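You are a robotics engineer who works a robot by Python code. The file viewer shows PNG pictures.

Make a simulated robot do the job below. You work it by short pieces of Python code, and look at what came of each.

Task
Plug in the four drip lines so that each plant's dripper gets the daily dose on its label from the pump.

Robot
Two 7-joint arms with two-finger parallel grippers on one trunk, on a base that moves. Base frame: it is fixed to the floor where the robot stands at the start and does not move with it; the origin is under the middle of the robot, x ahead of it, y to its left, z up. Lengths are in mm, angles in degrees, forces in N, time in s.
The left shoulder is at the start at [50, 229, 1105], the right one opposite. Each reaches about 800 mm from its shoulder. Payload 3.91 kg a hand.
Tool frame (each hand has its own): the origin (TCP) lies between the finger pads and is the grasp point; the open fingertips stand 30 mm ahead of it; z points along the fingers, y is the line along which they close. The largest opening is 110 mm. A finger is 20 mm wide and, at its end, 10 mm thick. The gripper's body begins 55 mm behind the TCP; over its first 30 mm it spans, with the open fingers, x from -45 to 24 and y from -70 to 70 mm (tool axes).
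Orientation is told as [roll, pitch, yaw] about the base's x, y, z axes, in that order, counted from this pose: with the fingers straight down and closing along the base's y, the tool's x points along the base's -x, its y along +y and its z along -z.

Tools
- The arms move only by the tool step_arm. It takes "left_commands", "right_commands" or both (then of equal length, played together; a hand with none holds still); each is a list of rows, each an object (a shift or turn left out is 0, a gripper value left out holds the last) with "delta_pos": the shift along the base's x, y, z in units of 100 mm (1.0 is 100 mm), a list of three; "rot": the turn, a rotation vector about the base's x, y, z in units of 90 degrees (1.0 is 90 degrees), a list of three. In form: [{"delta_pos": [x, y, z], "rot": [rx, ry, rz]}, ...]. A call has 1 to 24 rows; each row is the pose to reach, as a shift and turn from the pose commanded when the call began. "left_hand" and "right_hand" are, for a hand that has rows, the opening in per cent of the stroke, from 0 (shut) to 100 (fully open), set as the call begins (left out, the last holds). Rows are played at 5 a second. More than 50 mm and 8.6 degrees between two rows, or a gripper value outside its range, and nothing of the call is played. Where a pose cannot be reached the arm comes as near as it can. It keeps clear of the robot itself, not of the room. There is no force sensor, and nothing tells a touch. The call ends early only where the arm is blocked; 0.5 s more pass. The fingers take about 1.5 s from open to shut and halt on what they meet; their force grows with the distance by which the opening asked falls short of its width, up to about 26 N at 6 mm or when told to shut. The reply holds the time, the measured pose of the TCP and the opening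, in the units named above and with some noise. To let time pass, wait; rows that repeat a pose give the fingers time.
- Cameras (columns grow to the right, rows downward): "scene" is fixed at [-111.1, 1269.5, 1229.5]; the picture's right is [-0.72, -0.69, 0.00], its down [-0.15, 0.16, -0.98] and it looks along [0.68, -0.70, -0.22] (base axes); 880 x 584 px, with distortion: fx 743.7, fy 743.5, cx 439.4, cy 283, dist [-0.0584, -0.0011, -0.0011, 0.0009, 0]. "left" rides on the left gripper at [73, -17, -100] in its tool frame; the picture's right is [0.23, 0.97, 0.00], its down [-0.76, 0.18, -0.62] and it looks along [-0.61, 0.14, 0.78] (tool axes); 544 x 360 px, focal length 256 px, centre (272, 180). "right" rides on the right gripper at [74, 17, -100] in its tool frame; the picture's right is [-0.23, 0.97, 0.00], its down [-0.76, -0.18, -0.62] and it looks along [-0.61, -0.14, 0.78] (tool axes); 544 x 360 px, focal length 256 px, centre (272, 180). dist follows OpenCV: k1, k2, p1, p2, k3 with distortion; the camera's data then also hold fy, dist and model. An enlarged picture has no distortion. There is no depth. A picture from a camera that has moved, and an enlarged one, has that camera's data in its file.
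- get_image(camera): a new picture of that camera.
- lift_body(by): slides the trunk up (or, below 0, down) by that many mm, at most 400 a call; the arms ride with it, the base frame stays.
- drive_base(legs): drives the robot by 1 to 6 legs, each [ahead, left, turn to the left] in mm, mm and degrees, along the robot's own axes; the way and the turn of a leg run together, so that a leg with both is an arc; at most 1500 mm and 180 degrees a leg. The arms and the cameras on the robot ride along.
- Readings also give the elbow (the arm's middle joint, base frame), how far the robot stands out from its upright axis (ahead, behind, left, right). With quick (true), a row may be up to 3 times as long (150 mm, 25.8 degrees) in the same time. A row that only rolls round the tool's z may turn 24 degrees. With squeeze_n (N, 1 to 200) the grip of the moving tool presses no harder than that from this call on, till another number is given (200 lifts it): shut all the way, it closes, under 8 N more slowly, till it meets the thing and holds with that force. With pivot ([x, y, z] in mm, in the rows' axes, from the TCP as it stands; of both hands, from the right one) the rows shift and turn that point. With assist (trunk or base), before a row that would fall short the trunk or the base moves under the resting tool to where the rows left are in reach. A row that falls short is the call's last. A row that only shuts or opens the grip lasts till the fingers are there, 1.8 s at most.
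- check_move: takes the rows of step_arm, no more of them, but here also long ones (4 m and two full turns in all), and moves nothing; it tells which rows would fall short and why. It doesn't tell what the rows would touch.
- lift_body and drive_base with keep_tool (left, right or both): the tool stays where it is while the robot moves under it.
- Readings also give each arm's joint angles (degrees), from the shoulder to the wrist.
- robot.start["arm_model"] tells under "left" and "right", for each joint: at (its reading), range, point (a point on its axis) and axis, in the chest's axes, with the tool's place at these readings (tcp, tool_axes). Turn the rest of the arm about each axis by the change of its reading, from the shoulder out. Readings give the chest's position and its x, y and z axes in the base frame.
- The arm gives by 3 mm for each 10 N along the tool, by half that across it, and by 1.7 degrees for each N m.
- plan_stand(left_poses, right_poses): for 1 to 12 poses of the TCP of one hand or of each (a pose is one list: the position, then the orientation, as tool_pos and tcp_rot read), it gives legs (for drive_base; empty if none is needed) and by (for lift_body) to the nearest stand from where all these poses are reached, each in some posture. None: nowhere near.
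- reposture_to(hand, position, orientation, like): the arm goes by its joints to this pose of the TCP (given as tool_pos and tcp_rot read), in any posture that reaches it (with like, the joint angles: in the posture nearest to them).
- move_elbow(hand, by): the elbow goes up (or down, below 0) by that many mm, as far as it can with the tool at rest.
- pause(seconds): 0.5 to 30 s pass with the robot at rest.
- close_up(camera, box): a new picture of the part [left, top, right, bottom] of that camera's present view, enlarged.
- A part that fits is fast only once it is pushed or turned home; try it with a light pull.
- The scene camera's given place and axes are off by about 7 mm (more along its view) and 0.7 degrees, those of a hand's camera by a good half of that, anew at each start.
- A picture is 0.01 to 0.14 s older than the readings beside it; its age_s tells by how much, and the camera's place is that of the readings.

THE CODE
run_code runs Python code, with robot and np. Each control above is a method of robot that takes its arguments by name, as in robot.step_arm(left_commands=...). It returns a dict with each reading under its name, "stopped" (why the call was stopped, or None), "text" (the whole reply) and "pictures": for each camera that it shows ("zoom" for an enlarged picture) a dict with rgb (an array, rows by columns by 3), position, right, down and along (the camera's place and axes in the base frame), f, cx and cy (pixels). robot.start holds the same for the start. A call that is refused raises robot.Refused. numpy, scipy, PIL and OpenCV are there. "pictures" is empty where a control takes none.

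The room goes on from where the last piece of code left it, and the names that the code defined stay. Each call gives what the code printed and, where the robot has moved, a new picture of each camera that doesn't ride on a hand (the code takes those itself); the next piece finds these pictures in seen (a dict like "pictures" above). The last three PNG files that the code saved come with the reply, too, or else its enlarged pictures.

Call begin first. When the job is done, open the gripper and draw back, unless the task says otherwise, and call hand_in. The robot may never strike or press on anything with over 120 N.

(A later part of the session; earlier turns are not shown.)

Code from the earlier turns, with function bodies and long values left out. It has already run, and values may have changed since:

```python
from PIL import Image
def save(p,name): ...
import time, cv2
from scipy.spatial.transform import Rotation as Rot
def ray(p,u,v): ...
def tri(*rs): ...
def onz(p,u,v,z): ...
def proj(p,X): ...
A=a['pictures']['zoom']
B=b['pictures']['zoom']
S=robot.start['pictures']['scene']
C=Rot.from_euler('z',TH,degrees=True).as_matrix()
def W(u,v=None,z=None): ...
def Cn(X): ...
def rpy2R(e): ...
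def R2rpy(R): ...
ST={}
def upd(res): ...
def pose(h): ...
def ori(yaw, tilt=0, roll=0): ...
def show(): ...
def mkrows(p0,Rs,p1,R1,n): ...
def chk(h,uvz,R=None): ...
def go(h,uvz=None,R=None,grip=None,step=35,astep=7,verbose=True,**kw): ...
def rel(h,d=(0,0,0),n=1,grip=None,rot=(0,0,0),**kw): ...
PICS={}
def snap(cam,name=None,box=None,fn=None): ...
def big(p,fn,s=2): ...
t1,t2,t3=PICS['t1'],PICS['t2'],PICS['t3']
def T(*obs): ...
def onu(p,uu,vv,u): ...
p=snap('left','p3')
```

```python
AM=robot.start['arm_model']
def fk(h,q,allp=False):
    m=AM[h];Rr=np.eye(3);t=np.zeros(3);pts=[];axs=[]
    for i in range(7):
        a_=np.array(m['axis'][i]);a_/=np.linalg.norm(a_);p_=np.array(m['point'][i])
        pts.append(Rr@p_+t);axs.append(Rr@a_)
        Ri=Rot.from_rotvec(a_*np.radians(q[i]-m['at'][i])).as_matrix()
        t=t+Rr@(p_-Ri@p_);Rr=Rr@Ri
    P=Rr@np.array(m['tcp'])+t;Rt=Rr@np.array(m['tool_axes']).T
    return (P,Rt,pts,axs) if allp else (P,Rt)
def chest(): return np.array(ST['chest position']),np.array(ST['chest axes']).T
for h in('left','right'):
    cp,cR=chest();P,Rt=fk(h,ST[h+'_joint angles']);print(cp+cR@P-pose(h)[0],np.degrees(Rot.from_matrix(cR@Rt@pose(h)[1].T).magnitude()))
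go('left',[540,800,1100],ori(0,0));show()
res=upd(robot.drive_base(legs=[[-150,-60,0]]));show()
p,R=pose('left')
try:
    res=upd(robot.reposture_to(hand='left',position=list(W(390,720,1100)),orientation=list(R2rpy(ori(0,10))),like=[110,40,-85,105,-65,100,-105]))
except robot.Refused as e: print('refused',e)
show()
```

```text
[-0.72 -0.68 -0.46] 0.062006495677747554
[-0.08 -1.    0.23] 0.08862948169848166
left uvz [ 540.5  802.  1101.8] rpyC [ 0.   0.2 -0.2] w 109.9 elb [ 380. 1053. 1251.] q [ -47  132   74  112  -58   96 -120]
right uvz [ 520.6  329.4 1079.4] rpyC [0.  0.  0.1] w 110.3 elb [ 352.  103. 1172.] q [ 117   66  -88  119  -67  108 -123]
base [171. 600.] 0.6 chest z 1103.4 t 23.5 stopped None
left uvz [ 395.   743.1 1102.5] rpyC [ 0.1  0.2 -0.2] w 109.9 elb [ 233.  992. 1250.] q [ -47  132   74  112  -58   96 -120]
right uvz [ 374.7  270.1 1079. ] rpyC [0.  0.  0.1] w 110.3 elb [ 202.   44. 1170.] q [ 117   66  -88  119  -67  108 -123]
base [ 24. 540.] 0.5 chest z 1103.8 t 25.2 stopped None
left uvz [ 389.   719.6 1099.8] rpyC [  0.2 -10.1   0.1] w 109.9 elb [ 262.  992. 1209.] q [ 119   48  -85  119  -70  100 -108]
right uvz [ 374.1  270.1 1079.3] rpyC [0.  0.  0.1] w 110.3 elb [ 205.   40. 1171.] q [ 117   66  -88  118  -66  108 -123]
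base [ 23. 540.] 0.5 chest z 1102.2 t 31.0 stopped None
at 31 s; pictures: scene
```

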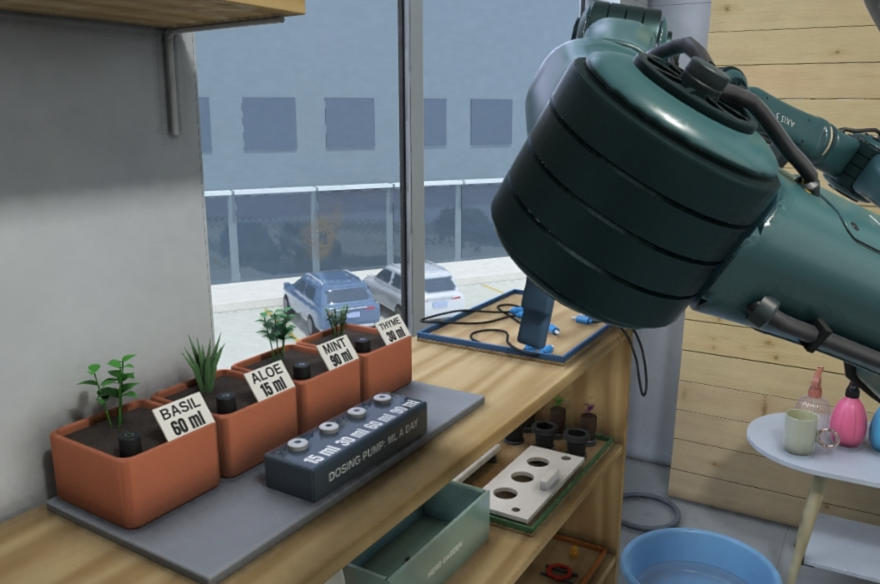

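```python
res=upd(robot.drive_base(legs=[[150,0,0]]))
p3=PICS['p3'];p2=PICS['p2'];p1=PICS['p1']
SOCK={}
SOCK['o15']=T((p3,590/2,204/2),(p2,1018/2,249/2),(p1,372/2,325/2))
SOCK['o30']=T((p3,499/2,196/2),(p2,924/2,266/2),(A,603,264))
SOCK['o60']=T((p3,407/2,188/2),(p1,217/2,294/2),(A,657,235))
SOCK['o90']=T((p3,316/2,180/2),(p2,744/2,299/2),(p1,134/2,279/2))
SOCK['aloe']=T((p3,599/2,355/2),(A,404,203))
SOCK['mint']=T((p3,409/2,340/2),(A,551,143))
print(SOCK)
SOCK={k:v[0] for k,v in SOCK.items()}
SOCK['basil']=Cn(onz(A,212,282,SOCK['aloe'][2]));SOCK['thyme']=Cn(onz(A,668,95,SOCK['aloe'][2]));print(SOCK)
go('left',[670,700,1050],ori(-13,20));upd(robot.pause(seconds=0.5));show()
p=snap('left','p4');big(p,'a.png')
```

```text
{'o15': (array([685.6, 720. , 904.4]), [3.0, 1.2, 1.9]), 'o30': (array([682.9, 667.9, 901.5]), [6.3, 3.5, 9.5]), 'o60': (array([685.3, 616.7, 898. ]), [6.6, 3.9, 9.8]), 'o90': (array([691.7, 566.6, 896.4]), [2.3, 1.0, 1.3]), 'aloe': (array([764.4, 733.3, 941.4]), [4.5, 4.5]), 'mint': (array([760. , 617.2, 944.5]), [6.1, 6.1])}
{'o15': array([685.6, 720. , 904.4]), 'o30': array([682.9, 667.9, 901.5]), 'o60': array([685.3, 616.7, 898. ]), 'o90': array([691.7, 566.6, 896.4]), 'aloe': array([764.4, 733.3, 941.4]), 'mint': array([760. , 617.2, 944.5]), 'basil': array([755.66, 860.49, 941.4 ]), 'thyme': array([752.57, 498.  , 941.4 ])}
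left uvz [ 669.1  698.9 1049.8] rpyC [ -0.  -19.7 -12.9] w 109.9 elb [ 448.  968. 1176.] q [ 108   41  -90  102  -89   86 -132]
right uvz [ 520.7  272.6 1079. ] rpyC [0.  0.  0.2] w 110.3 elb [ 352.   45. 1168.] q [ 117   66  -88  118  -66  108 -123]
base [170. 545.] 0.6 chest z 1099.7 t 35.0 stopped None
at 35 s; pictures: scene, a.png
```

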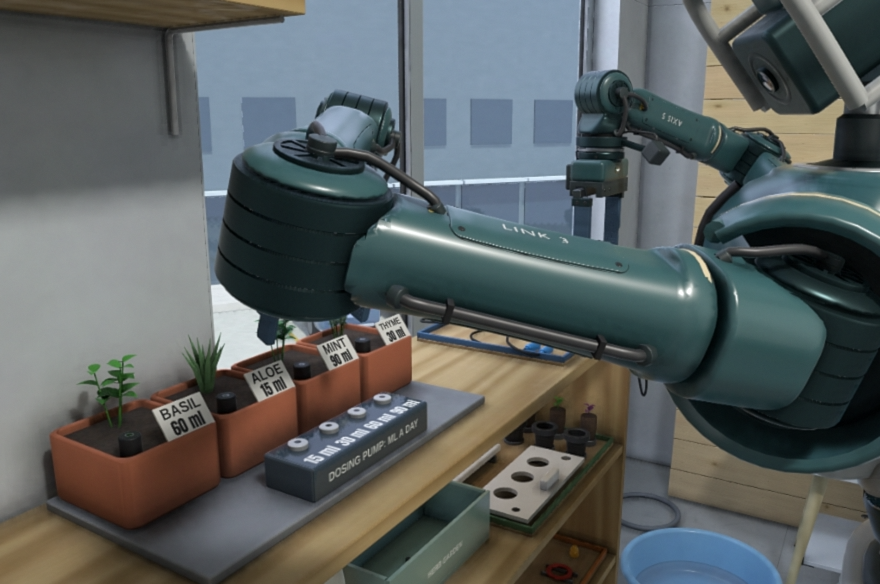

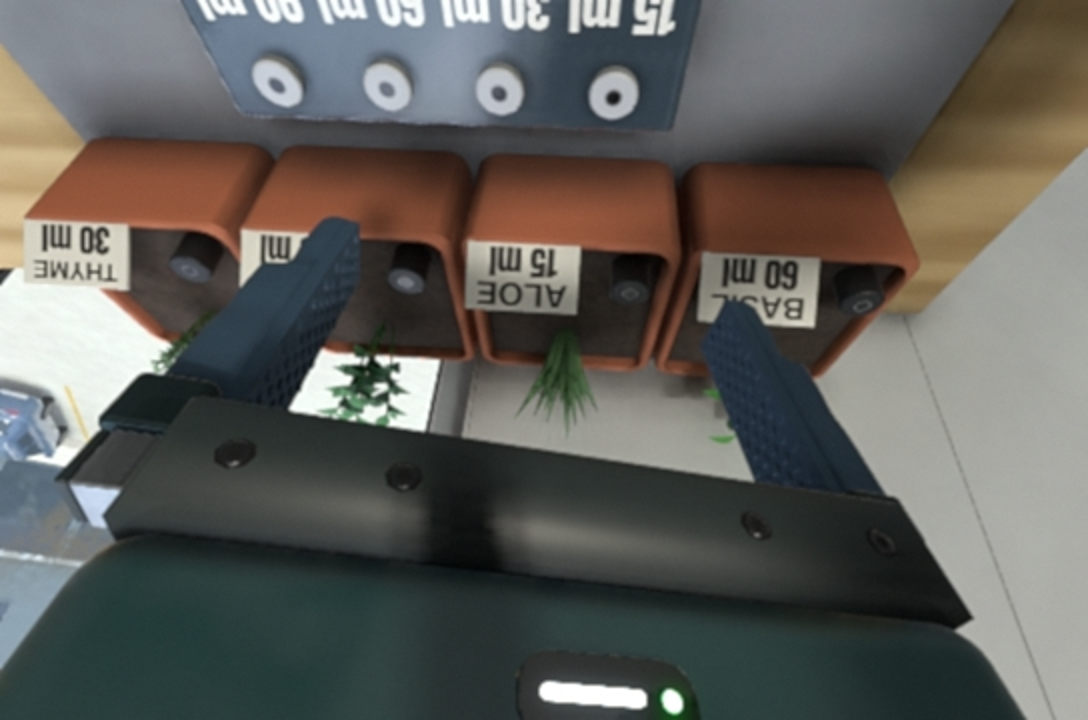

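```python
SOCK['basil']=Cn(onz(p,862/2,304/2,945));SOCK['thyme']=Cn(onz(p,190/2,270/2,945));SOCK['aloe']=Cn(onz(p,629/2,293/2,945));SOCK['mint']=Cn(onz(p,405/2,281/2,945))
for k,uv in dict(o15=(613,97),o30=(499,93),o60=(386,89),o90=(274,86)).items(): SOCK[k]=Cn(onz(p,uv[0]/2,uv[1]/2,900))
print(SOCK)
def projN(p,X):
    X=np.asarray(X,float)-p['position'];z=X@p['along']
    return np.stack([p['cx']+p['f']*(X@p['right'])/z,p['cy']+p['f']*(X@p['down'])/z],-1)
def rectify(p,c,half=20,res=0.125):
    n=int(2*half/res);g=(np.arange(n)-(n-1)/2)*res
    # rows: -u (far side up), cols: -v (right)
    UU,VV=np.meshgrid(c[0]-g,c[1]-g,indexing='ij')
    X=np.stack([UU,VV,np.full_like(UU,c[2])],-1)@C.T
    uv=projN(p,X).astype('float32')-0.5
    return cv2.remap(p['rgb'],uv[...,0],uv[...,1],cv2.INTER_CUBIC),g
def zoom_at(cam,X,mm=30,full=None):
    if full is None: full=snap(cam)
    uv=proj(full,W(X));d=(W(X)-full['position'])@full['along']
    Wd,Hd=(880,584) if cam=='scene' else (544,360)
    if d<=0 or not(3<uv[0]<Wd-3 and 3<uv[1]<Hd-3): return None
    hh=max(Hd/12,mm*full['f']/d);hw=hh*Wd/Hd
    hh=min(hh,Hd/2);hw=min(hw,Wd/2)
    x0=np.clip(uv[0]-hw,0,Wd-2*hw);y0=np.clip(uv[1]-hh,0,Hd-2*hh)
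    return snap(cam,box=[int(x0),int(y0),int(x0+2*hw),int(y0+2*hh)])
def ringk(r,res,w=0.35):
    n=int((r+1.2)/res);g=np.arange(-n,n+1)*res;X,Y=np.meshgrid(g,g);Rr=np.hypot(X,Y)+1e-9
    m=np.exp(-0.5*((Rr-r)/w)**2);m/=m.sum();return m.astype('float32'),(X/Rr).astype('float32'),(Y/Rr).astype('float32')
def find_sock(p,c,search=9):
    res=0.125;im,g=rectify(p,c,20,res)
    G=cv2.GaussianBlur(np.sqrt(cv2.cvtColor(im,cv2.COLOR_RGB2GRAY).astype('float32')),(0,0),1.5)
    gx=cv2.Sobel(G,cv2.CV_32F,1,0);gy=cv2.Sobel(G,cv2.CV_32F,0,1);mag=np.hypot(gx,gy)
    s=np.minimum(mag,np.percentile(mag,93))/(mag+1e-6);gx=gx*s;gy=gy*s;mag=np.hypot(gx,gy)+1e-6
    a2=(gx*gx-gy*gy)/mag;b2=2*gx*gy/mag
    m,cx_,cy_=ringk(3.6,res,0.45)
    sc=cv2.filter2D(a2,-1,m*(cx_**2-cy_**2))+cv2.filter2D(b2,-1,m*2*cx_*cy_)
    X,Y=np.meshgrid(g,g);sc[np.hypot(X,Y)>search]=-1e9
    i,j=np.unravel_index(sc.argmax(),sc.shape)
    P=np.array([c[0]-g[i],c[1]-g[j],c[2]])
    vis=im.copy();cv2.drawMarker(vis,(int(j),int(i)),(255,0,0),cv2.MARKER_CROSS,12,1);cv2.circle(vis,(int(j),int(i)),int(5/res),(255,0,0),1)
    return P,proj(p,W(P)),float(sc.max()),vis
OBS=[]
def observe(cam,keys=None):
    full=snap(cam);out=[]
    for k in (keys or SOCK):
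        z=zoom_at(cam,SOCK[k],full=full)
        if z is None: continue
        P,uv,sc,vis=find_sock(z,SOCK[k])
        OBS.append(dict(cam=cam,k=k,p=z,uv=uv,sc=sc,P=P))
        vis=cv2.resize(vis,(200,200),interpolation=cv2.INTER_AREA)
        cv2.putText(vis,f'{len(OBS)-1} {k}',(2,14),0,0.5,(255,255,0),1);out.append(vis)
    return out
def montage(ims,fn,cols=6):
    h,w=ims[0].shape[:2];ims=list(ims)+[np.zeros_like(ims[0])]*((-len(ims))%cols)
    Image.fromarray(np.vstack([np.hstack(ims[i:i+cols]) for i in range(0,len(ims),cols)])).save(fn)
ims=observe('left');montage(ims,'a.png',4)
for o in OBS: print(o['k'],o['P'],round(o['sc'],2))
```

```text
{'o15': array([693.6 , 717.43, 900.  ]), 'o30': array([693.64, 667.2 , 900.  ]), 'o60': array([693.67, 616.32, 900.  ]), 'o90': array([694.15, 564.58, 900.  ]), 'aloe': array([771.17, 734.08, 945.  ]), 'mint': array([771.29, 616.34, 945.  ]), 'basil': array([769.9 , 850.74, 945.  ]), 'thyme': array([771.85, 498.14, 945.  ])}
o15 [694.03 717.61 900.  ] 2.17
o30 [694.08 667.26 900.  ] 1.75
o60 [693.98 616.64 900.  ] 1.79
o90 [694.09 566.01 900.  ] 1.71
aloe [771.98 734.64 945.  ] 1.27
mint [772.23 616.53 945.  ] 1.22
basil [771.59 851.93 945.  ] 1.39
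thyme [772.66 497.33 945.  ] 1.17
at 35 s; pictures: a.png
```

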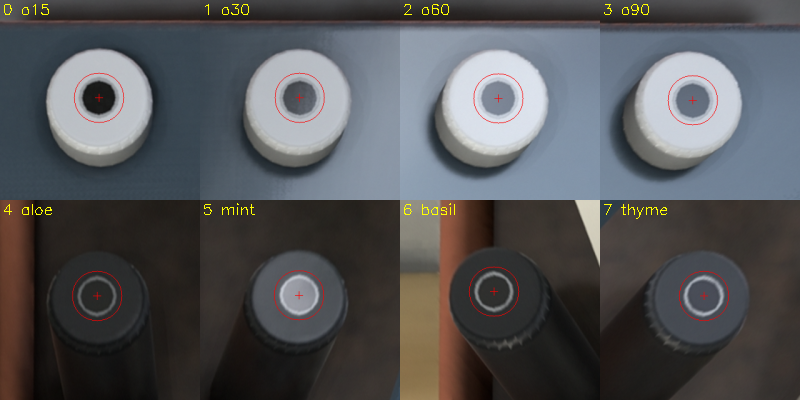

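```python
for o in OBS: SOCK[o['k']]=o['P']
def safe_go(h,uvz,R,**kw):
    t=chk(h,uvz,R)
    if 'every row' not in t: print('skip',uvz,t);return False
    go(h,uvz,R,**kw);upd(robot.pause(seconds=0.7));return True
ims=[]
for uvz,R in [([690,780,1030],ori(-55,15)),([700,660,1040],ori(-90,5)),([650,660,990],ori(-13,40)),([640,600,1000],ori(25,20)),([710,660,1050],ori(60,0))]:
    if safe_go('left',uvz,R): ims+=observe('left')
show();montage(ims,'a.png',8)
```

```text
skip [690, 780, 1030] left hand would fall short: row 6, 7, 8 (row 6: joint 7 at its end (1 is at the shoulder); short by 8.0 mm and 4.0 degrees; another posture of the arm reaches the last pose; with assist the robot looks for a place from which the rows are in reach)
skip [700, 660, 1040] left hand would fall short: row 5, 6, 7, 8 (row 5: joint 7 at its end (1 is at the shoulder); short by 8.0 mm and 13.0 degrees; another posture of the arm reaches the last pose; with assist the robot looks for a place from which the rows are in reach)
left uvz [ 709.3  660.2 1049.8] rpyC [-0.2 -0.1 60.2] w 109.9 elb [ 503.  873. 1166.] q [103  21 -85  69 -82 103 -70]
right uvz [ 522.5  273.1 1080.7] rpyC [0.  0.  0.2] w 110.3 elb [ 352.   45. 1168.] q [ 117   66  -88  118  -66  108 -123]
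base [170. 545.] 0.6 chest z 1099.9 t 41.4 stopped None
at 41 s; pictures: scene, a.png
```

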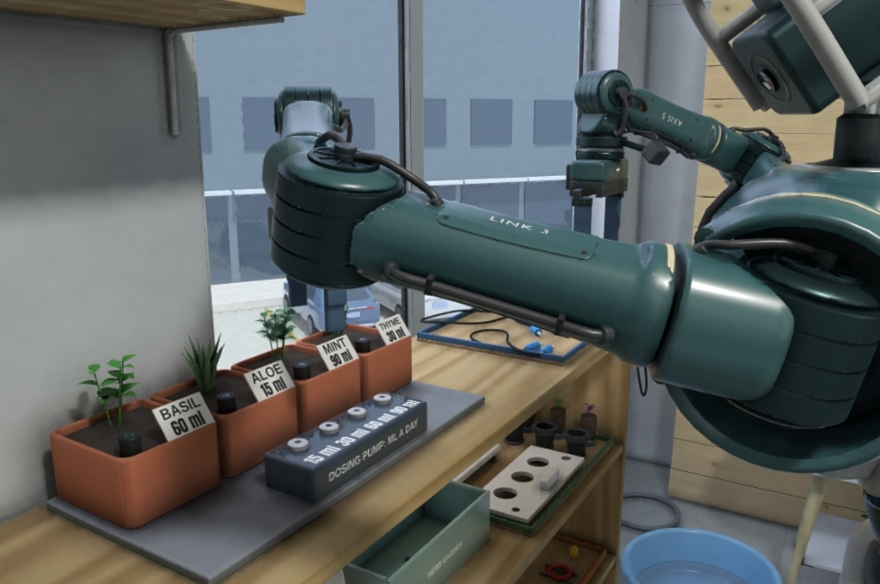

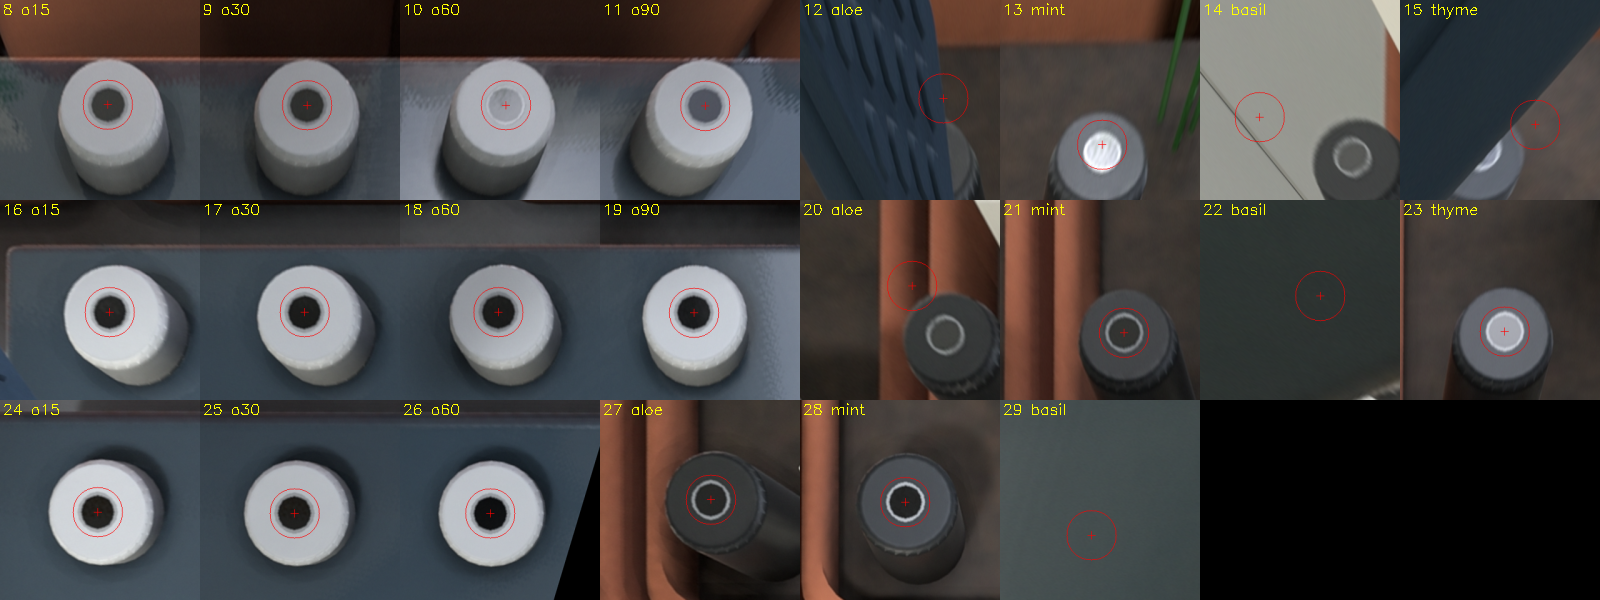

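```python
ims=[]
for uvz,R in [([720,600,1040],ori(110,0)),([700,560,1060],ori(80,10)),([730,780,1050],ori(-13,10))]:
    if safe_go('left',uvz,R): ims+=observe('left')
go('left',[560,860,1080],ori(0,20))
go('right',[600,450,1060],ori(13,20))
for uvz,R in [([680,590,1050],ori(13,20)),([650,600,990],ori(13,40)),([700,560,1040],ori(-40,10)),([720,620,1040],ori(-100,0))]:
    if safe_go('right',uvz,R): ims+=observe('right')
show();montage(ims,'a.png',8)
```

```text
off by 3.6 0.3 117.1, 65.6, -87.5, 118.3, -66.4, 108.0, -122.9]
right_elbow: [335.0, 122.8, 1171.0]
left joints allow a turn about the tool's z of: [40.0, -300.0]
trunk travel left (down, up): [-323.0, 180.0]
robot x, y, heading: [43.3, 569.1, 13.6]
stands out: [414.0, 295.0, 585.0, 566.0]
chest position: [42.4, 569.8, 1102.1]
chest axes: [[0.9721, 0.2345, -0.0003], [-0.2345, 0.9721, 0.0001], [0.0003, 0.0, 1.0]]
off by 4.3 0.3 04.2, -14.7, -90.1, 31.4, -79.4, 99.9, -32.3]
right_elbow: [399.3, 520.2, 1174.5]
right joints allow a turn about the tool's z of: [200.0, -140.0]
trunk travel left (down, up): [-323.0, 180.0]
robot x, y, heading: [43.3, 569.1, 13.6]
stands out: [622.0, 295.0, 585.0, 295.0]
chest position: [42.0, 569.0, 1101.5]
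chest axes: [[0.9721, 0.2346, 0.0], [-0.2346, 0.9721, -0.0002], [-0.0001, 0.0002, 1.0]]
left uvz [ 559.1  857.6 1082. ] rpyC [  0.  -19.6   0.1] w 109.9 elb [ 311. 1069. 1145.] q [ 112   74  -82  122  -84   98 -131]
right uvz [ 718.3  623.4 1038.9] rpyC [ -0.2   0.  -99.9] w 110.3 elb [ 508.  416. 1177.] q [104 -15 -90  32 -80 100 -32]
base [170. 545.] 0.6 chest z 1101.5 t 63.5 stopped None
at 63 s; pictures: scene, a.png
```

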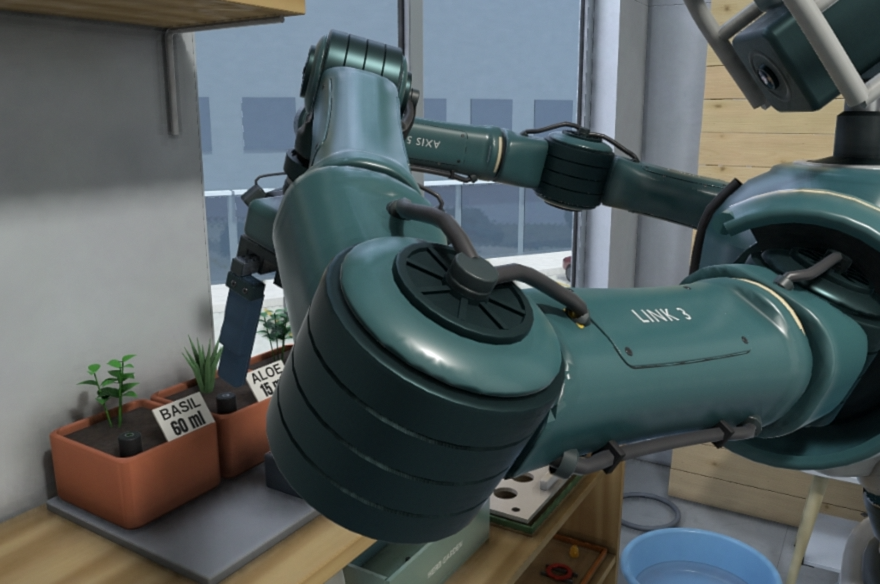

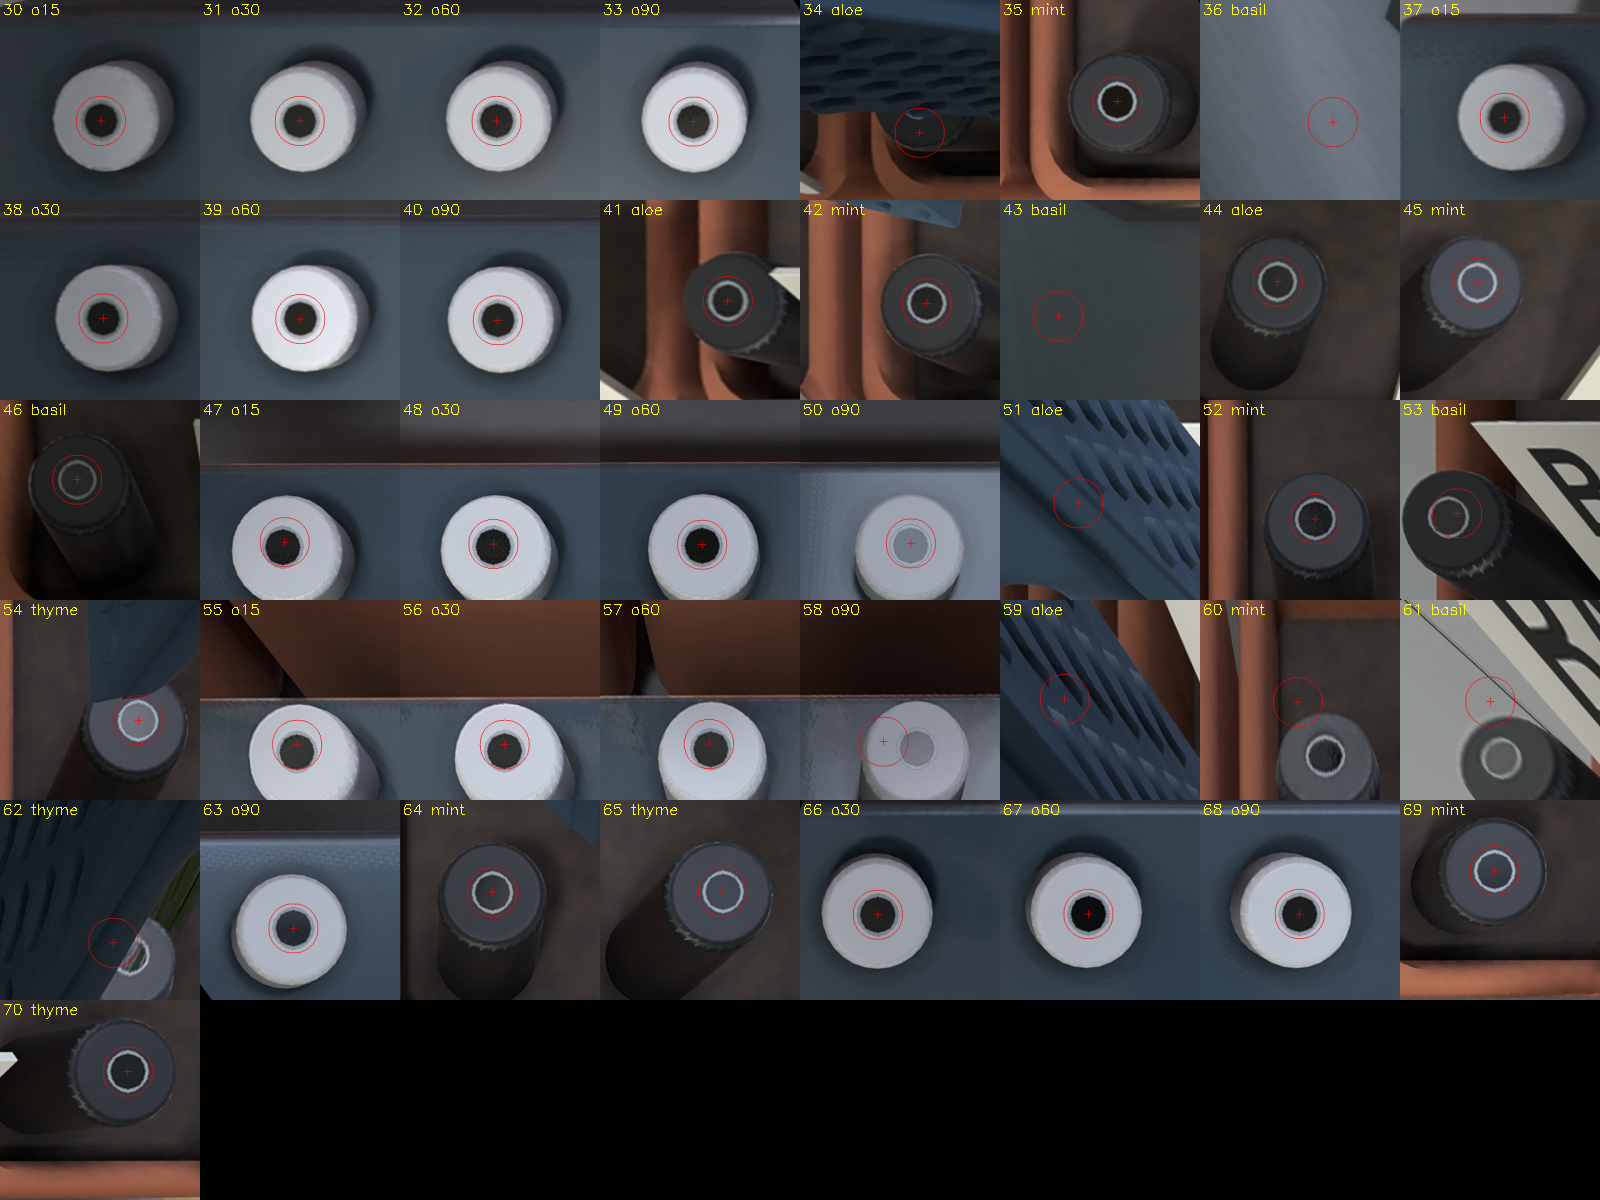

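```python
go('right',[600,400,1060],ori(0,10))
go('left',[560,700,1100],ori(0,10));go('left',[600,660,1150],ori(0,30))
from scipy.optimize import least_squares
CAL={c:np.zeros(6) for c in('left','right','scene')}
def fix(p,cal=None):
    if p.get('fixed'): p=p['raw']
    cal=CAL[p['cam']] if cal is None else cal
    M=np.stack([p['right'],p['down'],p['along']],1)
    q=dict(p);q['raw']=p;q['fixed']=True
    q['position']=p['position']+M@cal[:3]
    M2=M@Rot.from_rotvec(np.radians(cal[3:])).as_matrix()
    q['right'],q['down'],q['along']=M2.T
    return q
for o in OBS[:8]: print(o['p']['position'],np.round(o['p']['along'],4)*1000)
bad={12,13,14,15,20,22,29,34,36,43,47,48,49,50,51,53,55,56,57,58,59,60,61,62}
keys=list(SOCK);cams=['left','right','scene']
def BA(obs):
    def f(x):
        r=[]
        for o in obs:
            q=fix(o['p'],x[6*cams.index(o['cam']):][:6]);X=W(x[18+3*keys.index(o['k']):][:3])
            d=(X-q['position'])@q['along']
            r+=list((proj(q,X)-o['uv'])*d/q['f']/0.4)
        for i,c in enumerate(cams):
            s=1 if c!='scene' else 1.8
            r+=list(x[6*i:6*i+3]/(3*s))+list(x[6*i+3:6*i+6]/(0.4*s))
        return np.array(r)
    x0=np.concatenate([CAL[c] for c in cams]+[SOCK[k] for k in keys])
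    s=least_squares(f,x0,loss='soft_l1');x=s.x
    for i,c in enumerate(cams): CAL[c]=x[6*i:6*i+6];print(c,CAL[c])
    for i,k in enumerate(keys): SOCK[k]=x[18+3*i:][:3];print(k,SOCK[k])
    r=f(x)[:2*len(obs)].reshape(-1,2)*0.4;print('rms',np.sqrt((r**2).mean()));return r
r_=BA([o for i,o in enumerate(OBS) if i not in bad]);print(np.linalg.norm(r_,axis=1));show()
```

```text
off by 3.7 0.3 06.0, 42.1, -81.9, 110.1, -81.5, 99.7, -110.5]
right_elbow: [414.9, 225.0, 1172.4]
right joints allow a turn about the tool's z of: [280.0, -60.0]
trunk travel left (down, up): [-323.0, 180.0]
robot x, y, heading: [43.3, 569.1, 13.6]
stands out: [463.0, 295.0, 585.0, 484.0]
chest position: [42.1, 568.9, 1101.1]
chest axes: [[0.9721, 0.2346, -0.0001], [-0.2346, 0.9721, -0.0001], [0.0, 0.0001, 1.0]]
off by 3.1 0.7 106.0, 42.0, -81.9, 110.0, -81.5, 99.8, -110.3]
right_elbow: [417.1, 222.2, 1172.3]
left joints allow a turn about the tool's z of: [60.0, -300.0]
trunk travel left (down, up): [-323.0, 180.0]
robot x, y, heading: [43.3, 569.1, 13.6]
stands out: [463.0, 295.0, 488.0, 483.0]
chest position: [42.4, 568.6, 1102.3]
chest axes: [[0.9721, 0.2347, 0.0], [-0.2347, 0.9721, -0.0002], [-0.0001, 0.0002, 1.0]]
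[ 391.9  814.2 1118.6] [ 834.8  143.2 -531.6]
[ 391.9  814.2 1118.6] [ 834.8  143.2 -531.6]
[ 391.9  814.2 1118.6] [ 834.8  143.2 -531.6]
[ 391.9  814.2 1118.6] [ 834.8  143.2 -531.6]
[ 391.9  814.2 1118.6] [ 834.8  143.2 -531.6]
[ 391.9  814.2 1118.6] [ 834.8  143.2 -531.6]
[ 391.9  814.2 1118.6] [ 834.8  143.2 -531.6]
[ 391.9  814.2 1118.6] [ 834.8  143.2 -531.6]
left [ 0.46  0.97 -9.06 -0.04 -0.12  0.26]
right [-0.64 -0.08  7.23 -0.19 -0.07  0.04]
scene [-0.  0. -0. -0. -0. -0.]
o15 [690.54 718.83 899.39]
o30 [690.09 667.22 899.55]
o60 [689.62 615.53 899.66]
o90 [689.58 563.89 899.85]
aloe [776.18 736.85 941.2 ]
mint [775.26 612.93 941.44]
basil [778.11 861.45 940.59]
thyme [775.21 488.85 941.56]
rms 0.460347937381375
[0.42 0.5  0.51 0.33 0.36 0.48 0.18 1.29 0.36 0.55 0.79 1.38 0.62 0.57 0.55 0.49 0.24 0.4  0.61 0.57 0.3  0.84 0.91 0.76 0.53 0.55 0.51 0.44 0.31 0.44 0.41
 0.64 0.26 0.53 0.85 0.92 0.19 0.11 0.15 1.35 0.79 1.27 0.71 0.49 0.33 0.94 0.17]
left uvz [ 597.7  659.2 1149.7] rpyC [ -0.1 -29.9  -0.5] w 109.9 elb [ 446.  942. 1234.] q [ 120   36  -82  112  -87   97 -105]
right uvz [ 600.7  396.5 1059.9] rpyC [ -0.  -10.   -0.1] w 110.3 elb [ 456.  123. 1172.] q [ 106   42  -82  110  -82  100 -110]
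base [170. 545.] 0.6 chest z 1102.3 t 69.4 stopped None
at 69 s; pictures: scene
```

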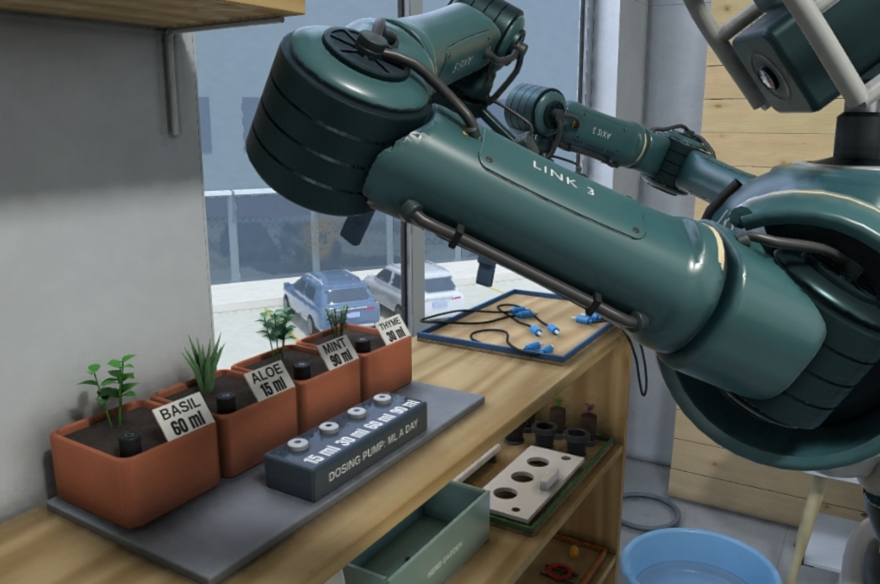

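```python
CAL={c:np.r_[CAL[c][:6],0] for c in CAL}
def fix(p,cal=None):
    if p.get('fixed'): p=p['raw']
    cal=CAL[p['cam']] if cal is None else cal
    M=np.stack([p['right'],p['down'],p['along']],1)
    q=dict(p);q['raw']=p;q['fixed']=True
    q['position']=p['position']+M@cal[:3]
    M2=M@Rot.from_rotvec(np.radians(cal[3:6])).as_matrix()
    q['right'],q['down'],q['along']=M2.T
    q['f']=p['f']*(1+cal[6]/100)
    if 'fy' in p: q['fy']=p['fy']*(1+cal[6]/100)
    return q
def BA(obs,fs=0.5):
    def f(x):
        r=[]
        for o in obs:
            q=fix(o['p'],x[7*cams.index(o['cam']):][:7]);X=W(x[21+3*keys.index(o['k']):][:3])
            d=(X-q['position'])@q['along']
            r+=list((proj(q,X)-o['uv'])*d/q['f']/0.4)
        for i,c in enumerate(cams):
            s=1 if c!='scene' else 1.8
            r+=list(x[7*i:7*i+3]/(np.array([2.5,2.5,6])*s))+list(x[7*i+3:7*i+6]/(0.4*s))+[x[7*i+6]/fs]
        return np.array(r)
    x0=np.concatenate([CAL[c] for c in cams]+[SOCK[k] for k in keys])
    s=least_squares(f,x0,loss='soft_l1');x=s.x
    for i,c in enumerate(cams): CAL[c]=x[7*i:7*i+7];print(c,CAL[c])
    for i,k in enumerate(keys): SOCK[k]=x[21+3*i:][:3];print(k,SOCK[k])
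    r=f(x)[:2*len(obs)].reshape(-1,2)*0.4;print('rms',np.sqrt((r**2).mean()));return r
bad={12,15,22,29,34,36,43,51,59,62}
ims=[]
for i,o in enumerate(OBS):
    if i in bad: continue
    o['P'],o['uv'],o['sc'],vis=find_sock(fix(o['p']),SOCK[o['k']],search=4)
    vis=cv2.resize(vis[60:-60,60:-60],(120,120),interpolation=cv2.INTER_AREA);cv2.putText(vis,str(i),(2,14),0,0.5,(255,255,0),1);ims.append(vis)
montage(ims,'a.png',11)
r_=BA([o for i,o in enumerate(OBS) if i not in bad],1.0)
ims=[];SZ={}
for k in keys:
    z=zoom_at('scene',SOCK[k],mm=20,full=S);SZ[k]=z
    uv=proj(z,W(SOCK[k]));im=z['rgb'].copy();cv2.drawMarker(im,tuple(int(a) for a in uv),(255,0,0),cv2.MARKER_CROSS,20,2)
    print(k,uv,im.shape);ims.append(cv2.resize(im,(440,292),interpolation=cv2.INTER_AREA))
montage(ims,'b.png',3)
```

```text
left [ 0.11  1.01 -8.28 -0.06 -0.08  0.32 -0.34]
right [ 1.95 -0.81  5.22 -0.37 -0.6   0.04  0.77]
scene [-0.  0. -0. -0. -0.  0.  0.]
o15 [690.72 718.7  899.59]
o30 [690.28 667.17 899.68]
o60 [689.83 615.5  899.89]
o90 [689.6  563.9  899.92]
aloe [776.48 736.76 941.05]
mint [775.46 612.63 941.47]
basil [777.78 861.13 941.05]
thyme [775.03 488.76 941.56]
rms 0.4690783046777518
o15 [450.59 283.19] (580, 880, 3)
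o30 [448.37 286.8 ] (580, 880, 3)
o60 [446.43 287.2 ] (580, 880, 3)
o90 [445.79 290.49] (580, 880, 3)
aloe [457.84 284.5 ] (580, 880, 3)
mint [448.76 291.1 ] (580, 880, 3)
basil [478.34 274.77] (580, 880, 3)
thyme [443.87 293.19] (580, 880, 3)
at 69 s; pictures: a.png, b.png
```

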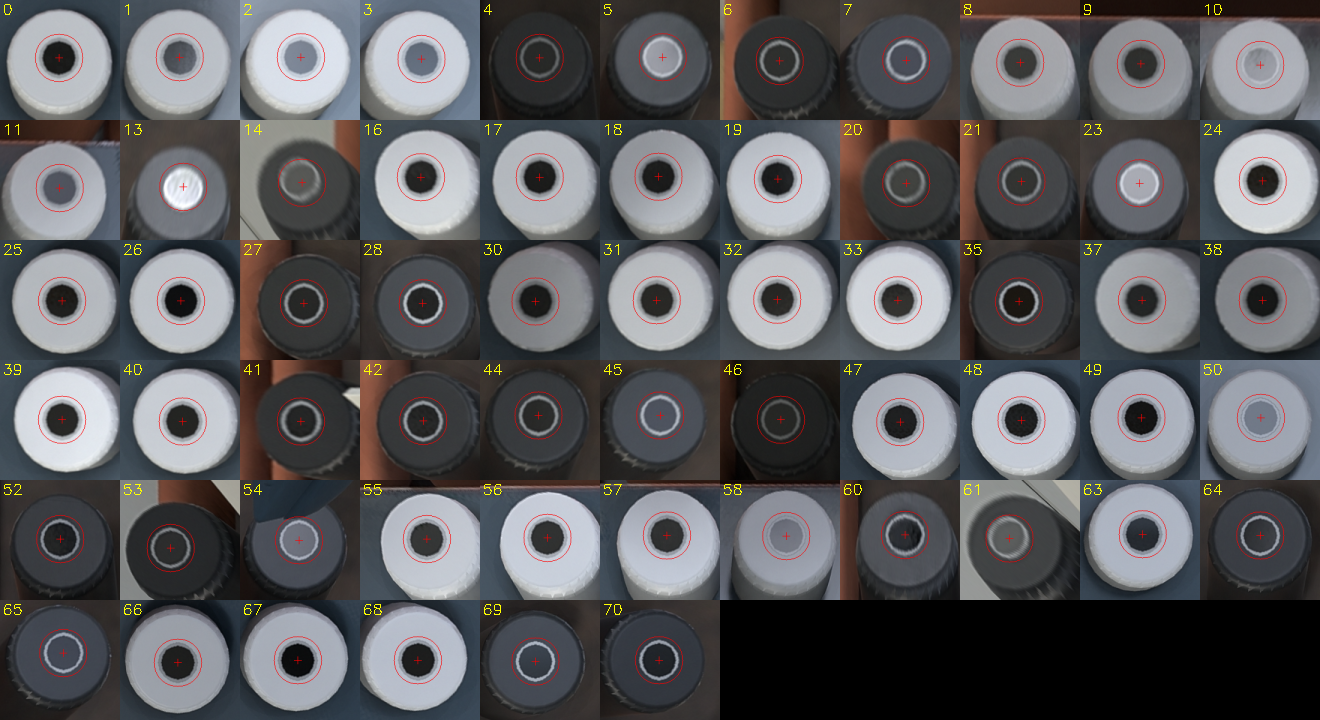

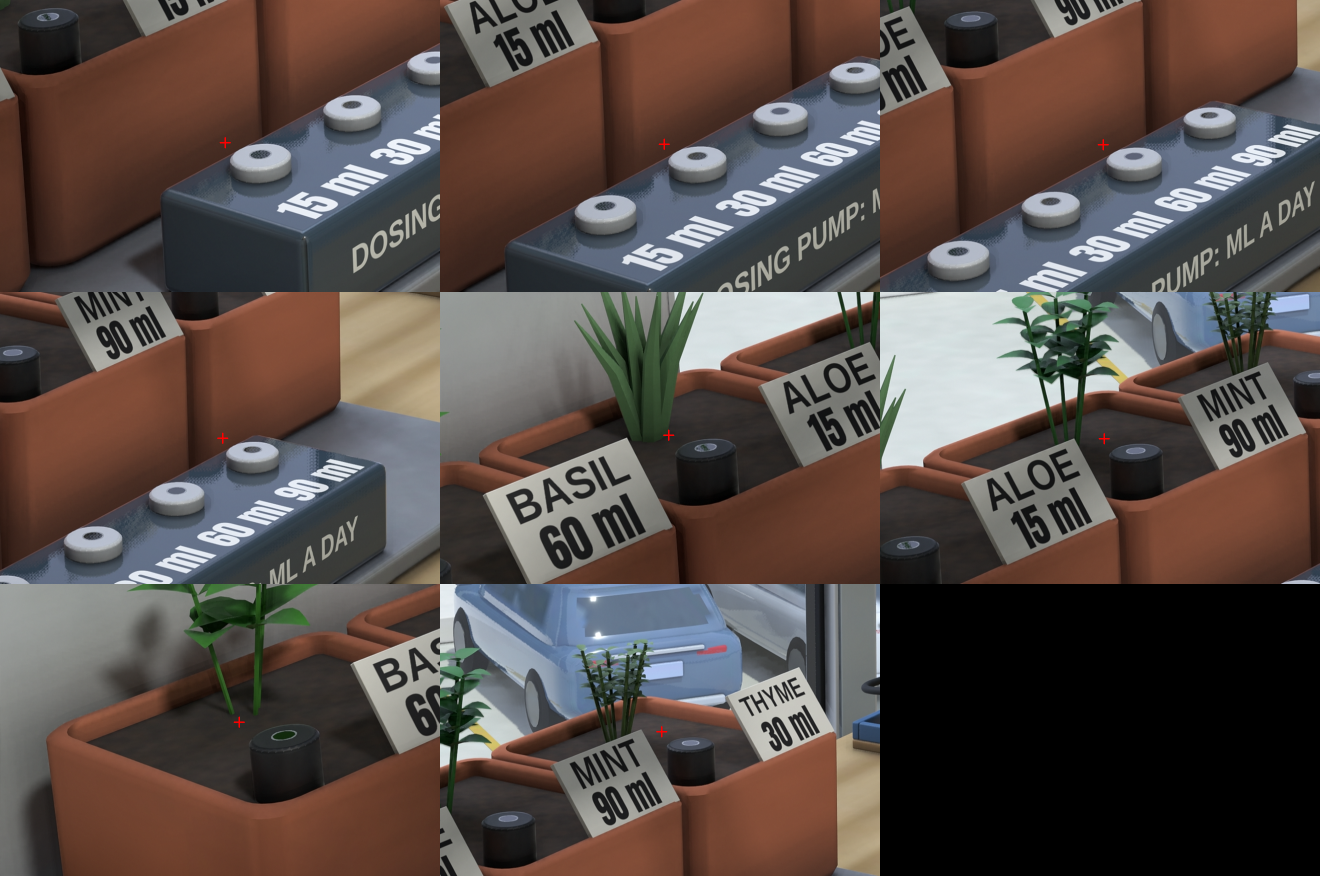

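```python
cl=dict(o15=(260,155),o30=(697-440,156),o60=(1133-880,156),o90=(252,450-292),aloe=(706-440,447-292),mint=(1135-880,451-292),basil=(285,735-584),thyme=(690-440,743-584))
SO=[dict(cam='scene',k=k,p=SZ[k],uv=np.array([cl[k][0]*2+1,cl[k][1]*580/292+1])) for k in keys]
good=[o for i,o in enumerate(OBS) if i not in bad|{14,61}]
r_=BA(good+SO,0.3)
ims=[]
for o in SO:
    o['P'],o['uv'],o['sc'],vis=find_sock(fix(o['p']),SOCK[o['k']],search=3);ims.append(vis)
montage(ims,'a.png',4)
r_=BA(good+SO,0.3);print(r_[-8:])
t1,t2,t3=[fix(PICS[k]) for k in('t1','t2','t3')];B['cam']='scene';A['cam']='scene';Bf=fix(B);Af=fix(A)
print('B1',T((t1,594/2,168/2),(t2,503/2,217/2),(t3,527/2,45/2),(Bf,502,250)))
print('B2',T((t1,636/2,194/2),(t2,534/2,247/2),(t3,578/2,103/2),(Bf,442,255)))
print('C1',T((t1,526/2,304/2),(t2,427/2,317/2),(t3,404/2,231/2),(Bf,407,199)))
print('C2',T((t1,506/2,335/2),(t2,405/2,340/2),(t3,375/2,273/2),(Bf,380,184)))
```

```text
left [ 0.07  0.71 -9.04 -0.1  -0.05  0.23 -0.07]
right [ 2.11 -1.35  6.28 -0.51 -0.63  0.    0.15]
scene [-5.19 -5.14 -7.71  0.05 -0.38  0.13 -0.01]
o15 [690.64 718.66 899.41]
o30 [690.22 667.08 899.62]
o60 [689.88 615.45 899.81]
o90 [689.67 563.83 899.77]
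aloe [776.15 736.66 941.31]
mint [775.53 612.72 941.43]
basil [776.75 860.79 941.36]
thyme [775.17 488.63 941.65]
rms 0.4430946812289643
left [ 0.09  0.67 -8.94 -0.1  -0.05  0.23 -0.08]
right [ 2.15 -1.43  6.34 -0.51 -0.64  0.01  0.15]
scene [-4.92 -5.3  -6.55  0.01 -0.4   0.13 -0.01]
o15 [690.65 718.62 899.45]
o30 [690.24 667.08 899.57]
o60 [689.88 615.46 899.72]
o90 [689.69 563.87 899.74]
aloe [776.25 736.72 941.17]
mint [775.48 612.69 941.43]
basil [776.89 860.84 941.22]
thyme [775.14 488.65 941.6 ]
rms 0.44006415167076235
[[-0.07 -0.07]
 [-0.13 -0.05]
 [ 0.12 -0.08]
 [ 0.1  -0.08]
 [ 0.02  0.18]
 [ 0.08  0.1 ]
 [-0.09 -0.1 ]
 [-0.06  0.07]]
B1 (array([685.6,  26. , 854.2]), [0.7, 0.9, 1.3, 0.3])
B2 (array([709.6,  49.5, 854. ]), [0.3, 2.1, 1.6, 0.4])
C1 (array([774.3, -44.4, 854.7]), [1.7, 1.2, 0.2, 1.7])
C2 (array([800.8, -67.5, 853.9]), [0.9, 1.7, 0.9, 0.2])
at 69 s; pictures: a.png
```

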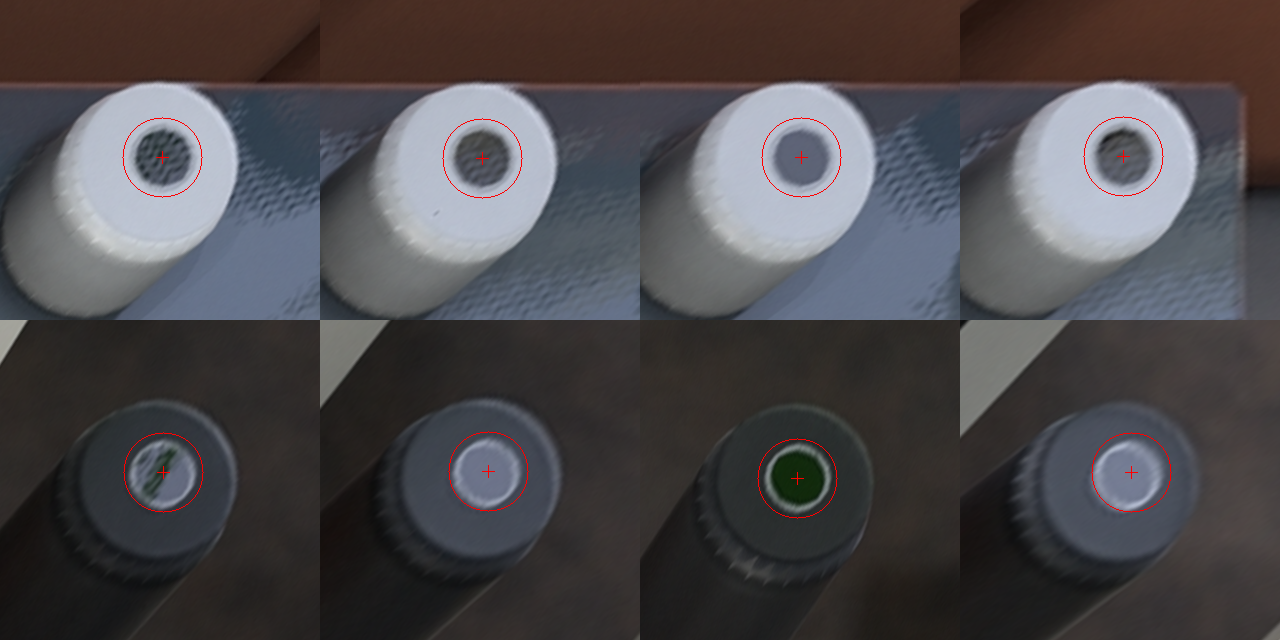

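```python
p4=fix(PICS['p4']);p3=fix(PICS['p3']);p2=fix(PICS['p2']);p1=fix(PICS['p1']);S['cam']='scene';Sf=fix(S)
print('aloe label top-left',T((Af,436,162),(p4,578/2,314/2)))
print('aloe label top-right',T((Af,510,135),(p4,466/2,308/2)))
print('aloe label bot-left',T((Af,467,216),(p4,580/2,246/2)))
print('aloe label bot-right',T((Af,537,185),(p4,467/2,240/2)))
print('thyme label top-right',T((Af,738,46),(p4,24/2,282/2)))
print('mat front right',T((Bf,261,488),(p2,466/2,243/2),(t2,1014/2,144/2)))
print('mat front left',T((Af,366,567),(p3,920/2,97/2),(p1,622/2,280/2)))
print('pump top front left',T((Af,573,346),(p3,661/2,123/2)))
print('pump top front right',T((Af,792,214),(p3,236/2,90/2),(p2,690/2,238/2)))
print('counter right front',T((Bf,832,192),(t2,88/2,62/2),(t1,144/2,98/2)))
print('tray back-left corner',T((t2,670/2,411/2),(t3,755/2,385/2),(Bf,28,263)))
print('tray front-left corner',T((t2,730/2,94/2),(Bf,533,347)))
print('tray front-right corner',T((t2,103/2,102/2),(t1,165/2,138/2),(Bf,795,163)))
print('aloe top',T((Af,375,92),(p4,567/2,436/2)))
ims=[]
for X in ([655,150,854],[697,38,854],[787,-55,854],[660,-85,854]):
    z=zoom_at('scene',X,mm=20,full=Sf);ims.append(z['rgb']);PICS['sz%d'%len(ims)]=z
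montage(ims,'a.png',2)
```

```text
aloe label top-left (array([776.9, 709.1, 957.1]), [0.5, 0.5])
aloe label top-right (array([776.3, 648.6, 956.8]), [0.1, 0.1])
aloe label bot-left (array([755.7, 708.1, 927.9]), [0.2, 0.2])
aloe label bot-right (array([756.2, 647.6, 927.2]), [0.6, 0.6])
thyme label top-right (array([775.6, 398.3, 956. ]), [0.8, 0.8])
mat front right (array([640.4, 384. , 845.5]), [3.2, 3.2, 2.8])
mat front left (array([639.2, 893.2, 849.9]), [0.9, 0.3, 0.9])
pump top front left (array([643.4, 748.9, 893. ]), [0.3, 0.3])
pump top front right (array([645.7, 532.2, 891. ]), [1.2, 1.6, 0.6])
counter right front (array([ 584.5, -239.3,  838.8]), [0.4, 0.5, 0.6])
tray back-left corner (array([886.5, 178.2, 856.3]), [1.0, 1.3, 1.1])
tray front-left corner (array([605.9, 175.9, 855.2]), [1.6, 1.6])
tray front-right corner (array([ 605.2, -229.6,  855.9]), [0.4, 0.4, 0.1])
aloe top (array([830.4, 706.5, 997. ]), [6.2, 6.2])
at 69 s; pictures: a.png
```

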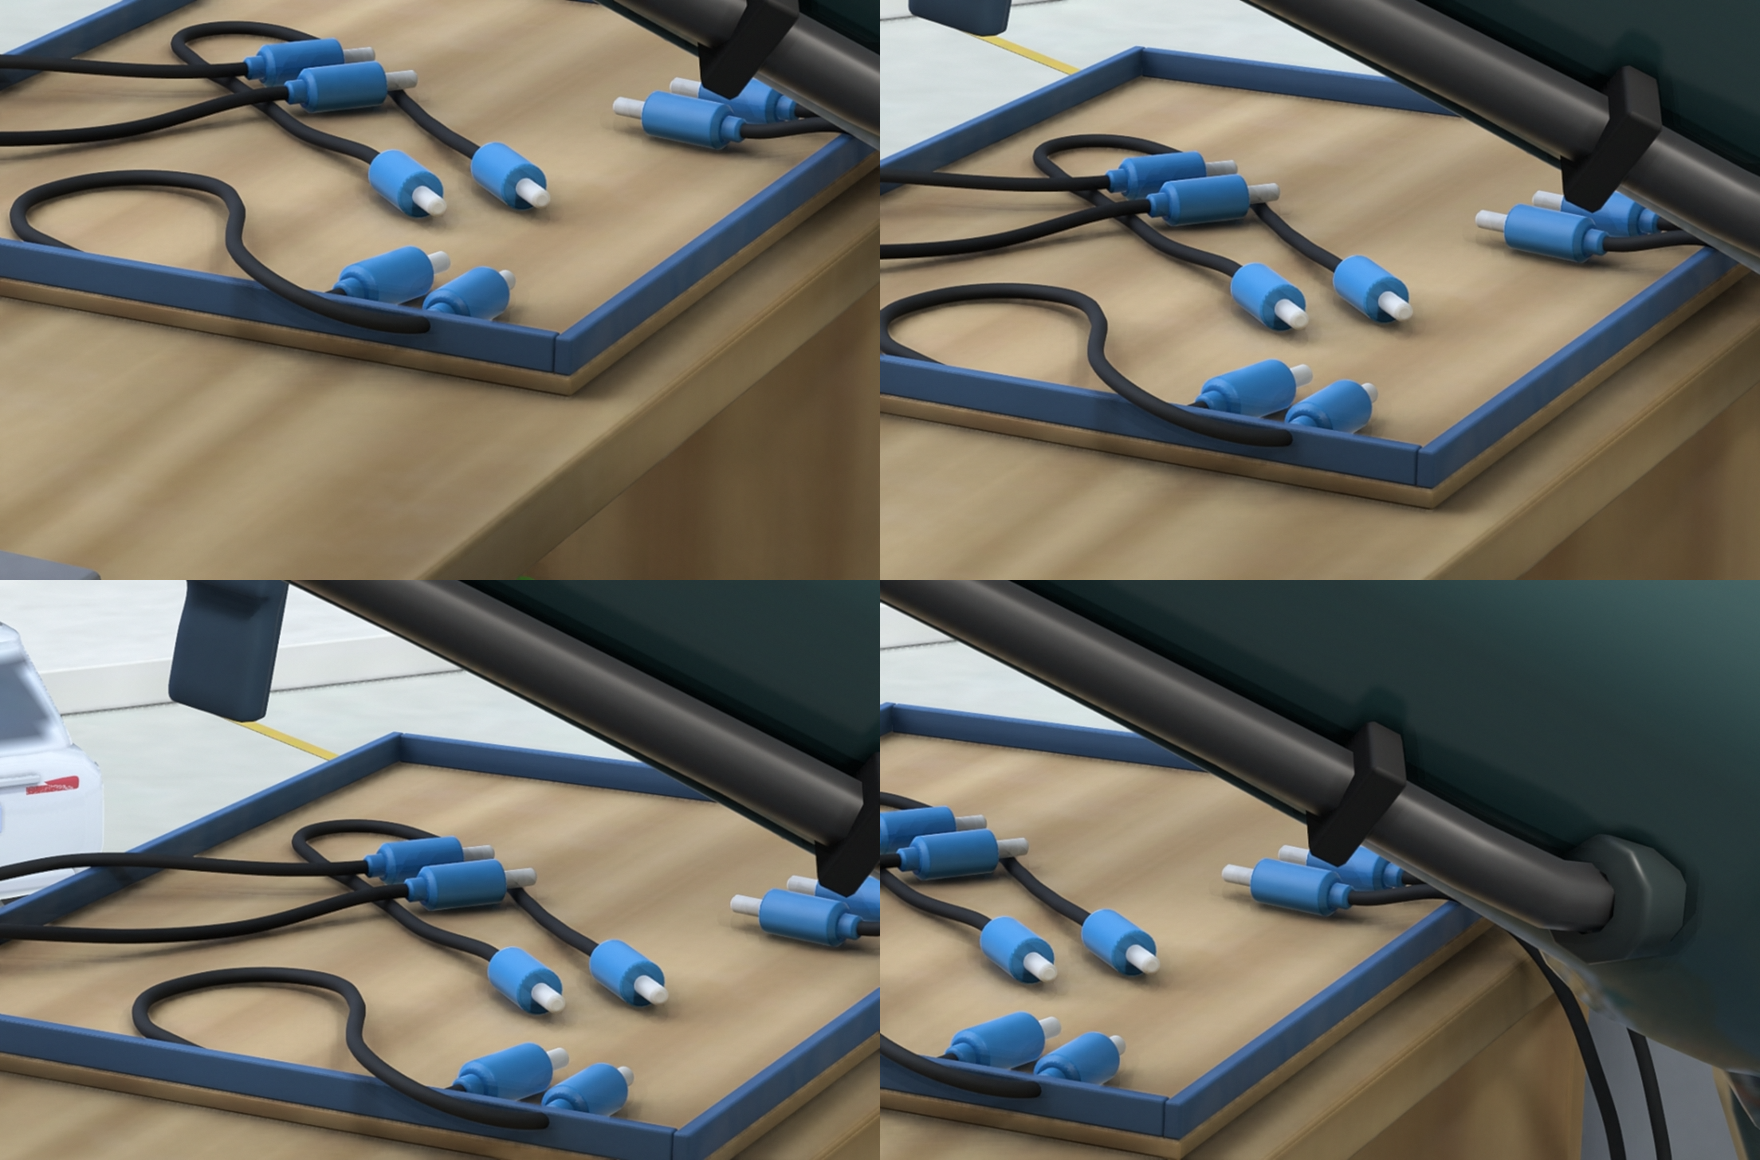

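```python
def topmap(p,c,half,res,grid=20):
    im,g=rectify(p,np.array(c,float),half,res);im=im.copy();n=len(g)
    for u in range(int(np.ceil((c[0]-half)/grid)*grid),int(c[0]+half),grid):
        i=int(round((c[0]-u)/res+(n-1)/2));cv2.line(im,(0,i),(8,i),(255,0,0),1);cv2.putText(im,str(u),(9,i+4),0,0.35,(255,0,0),1)
        for v in range(int(np.ceil((c[1]-half)/grid)*grid),int(c[1]+half),grid):
            j=int(round((c[1]-v)/res+(n-1)/2));cv2.circle(im,(j,i),1,(255,0,0),-1)
    for v in range(int(np.ceil((c[1]-half)/grid)*grid),int(c[1]+half),grid):
        j=int(round((c[1]-v)/res+(n-1)/2));cv2.line(im,(j,0),(j,8),(255,0,0),1);cv2.putText(im,str(v),(j-12,20),0,0.35,(255,0,0),1)
    return im
Image.fromarray(topmap(t2,[760,20,853],200,0.4)).save('a.png')
Image.fromarray(topmap(fix(PICS['t1z']),[740,40,853],160,0.32)).save('b.png')
```

```text
at 69 s; pictures: a.png, b.png
```

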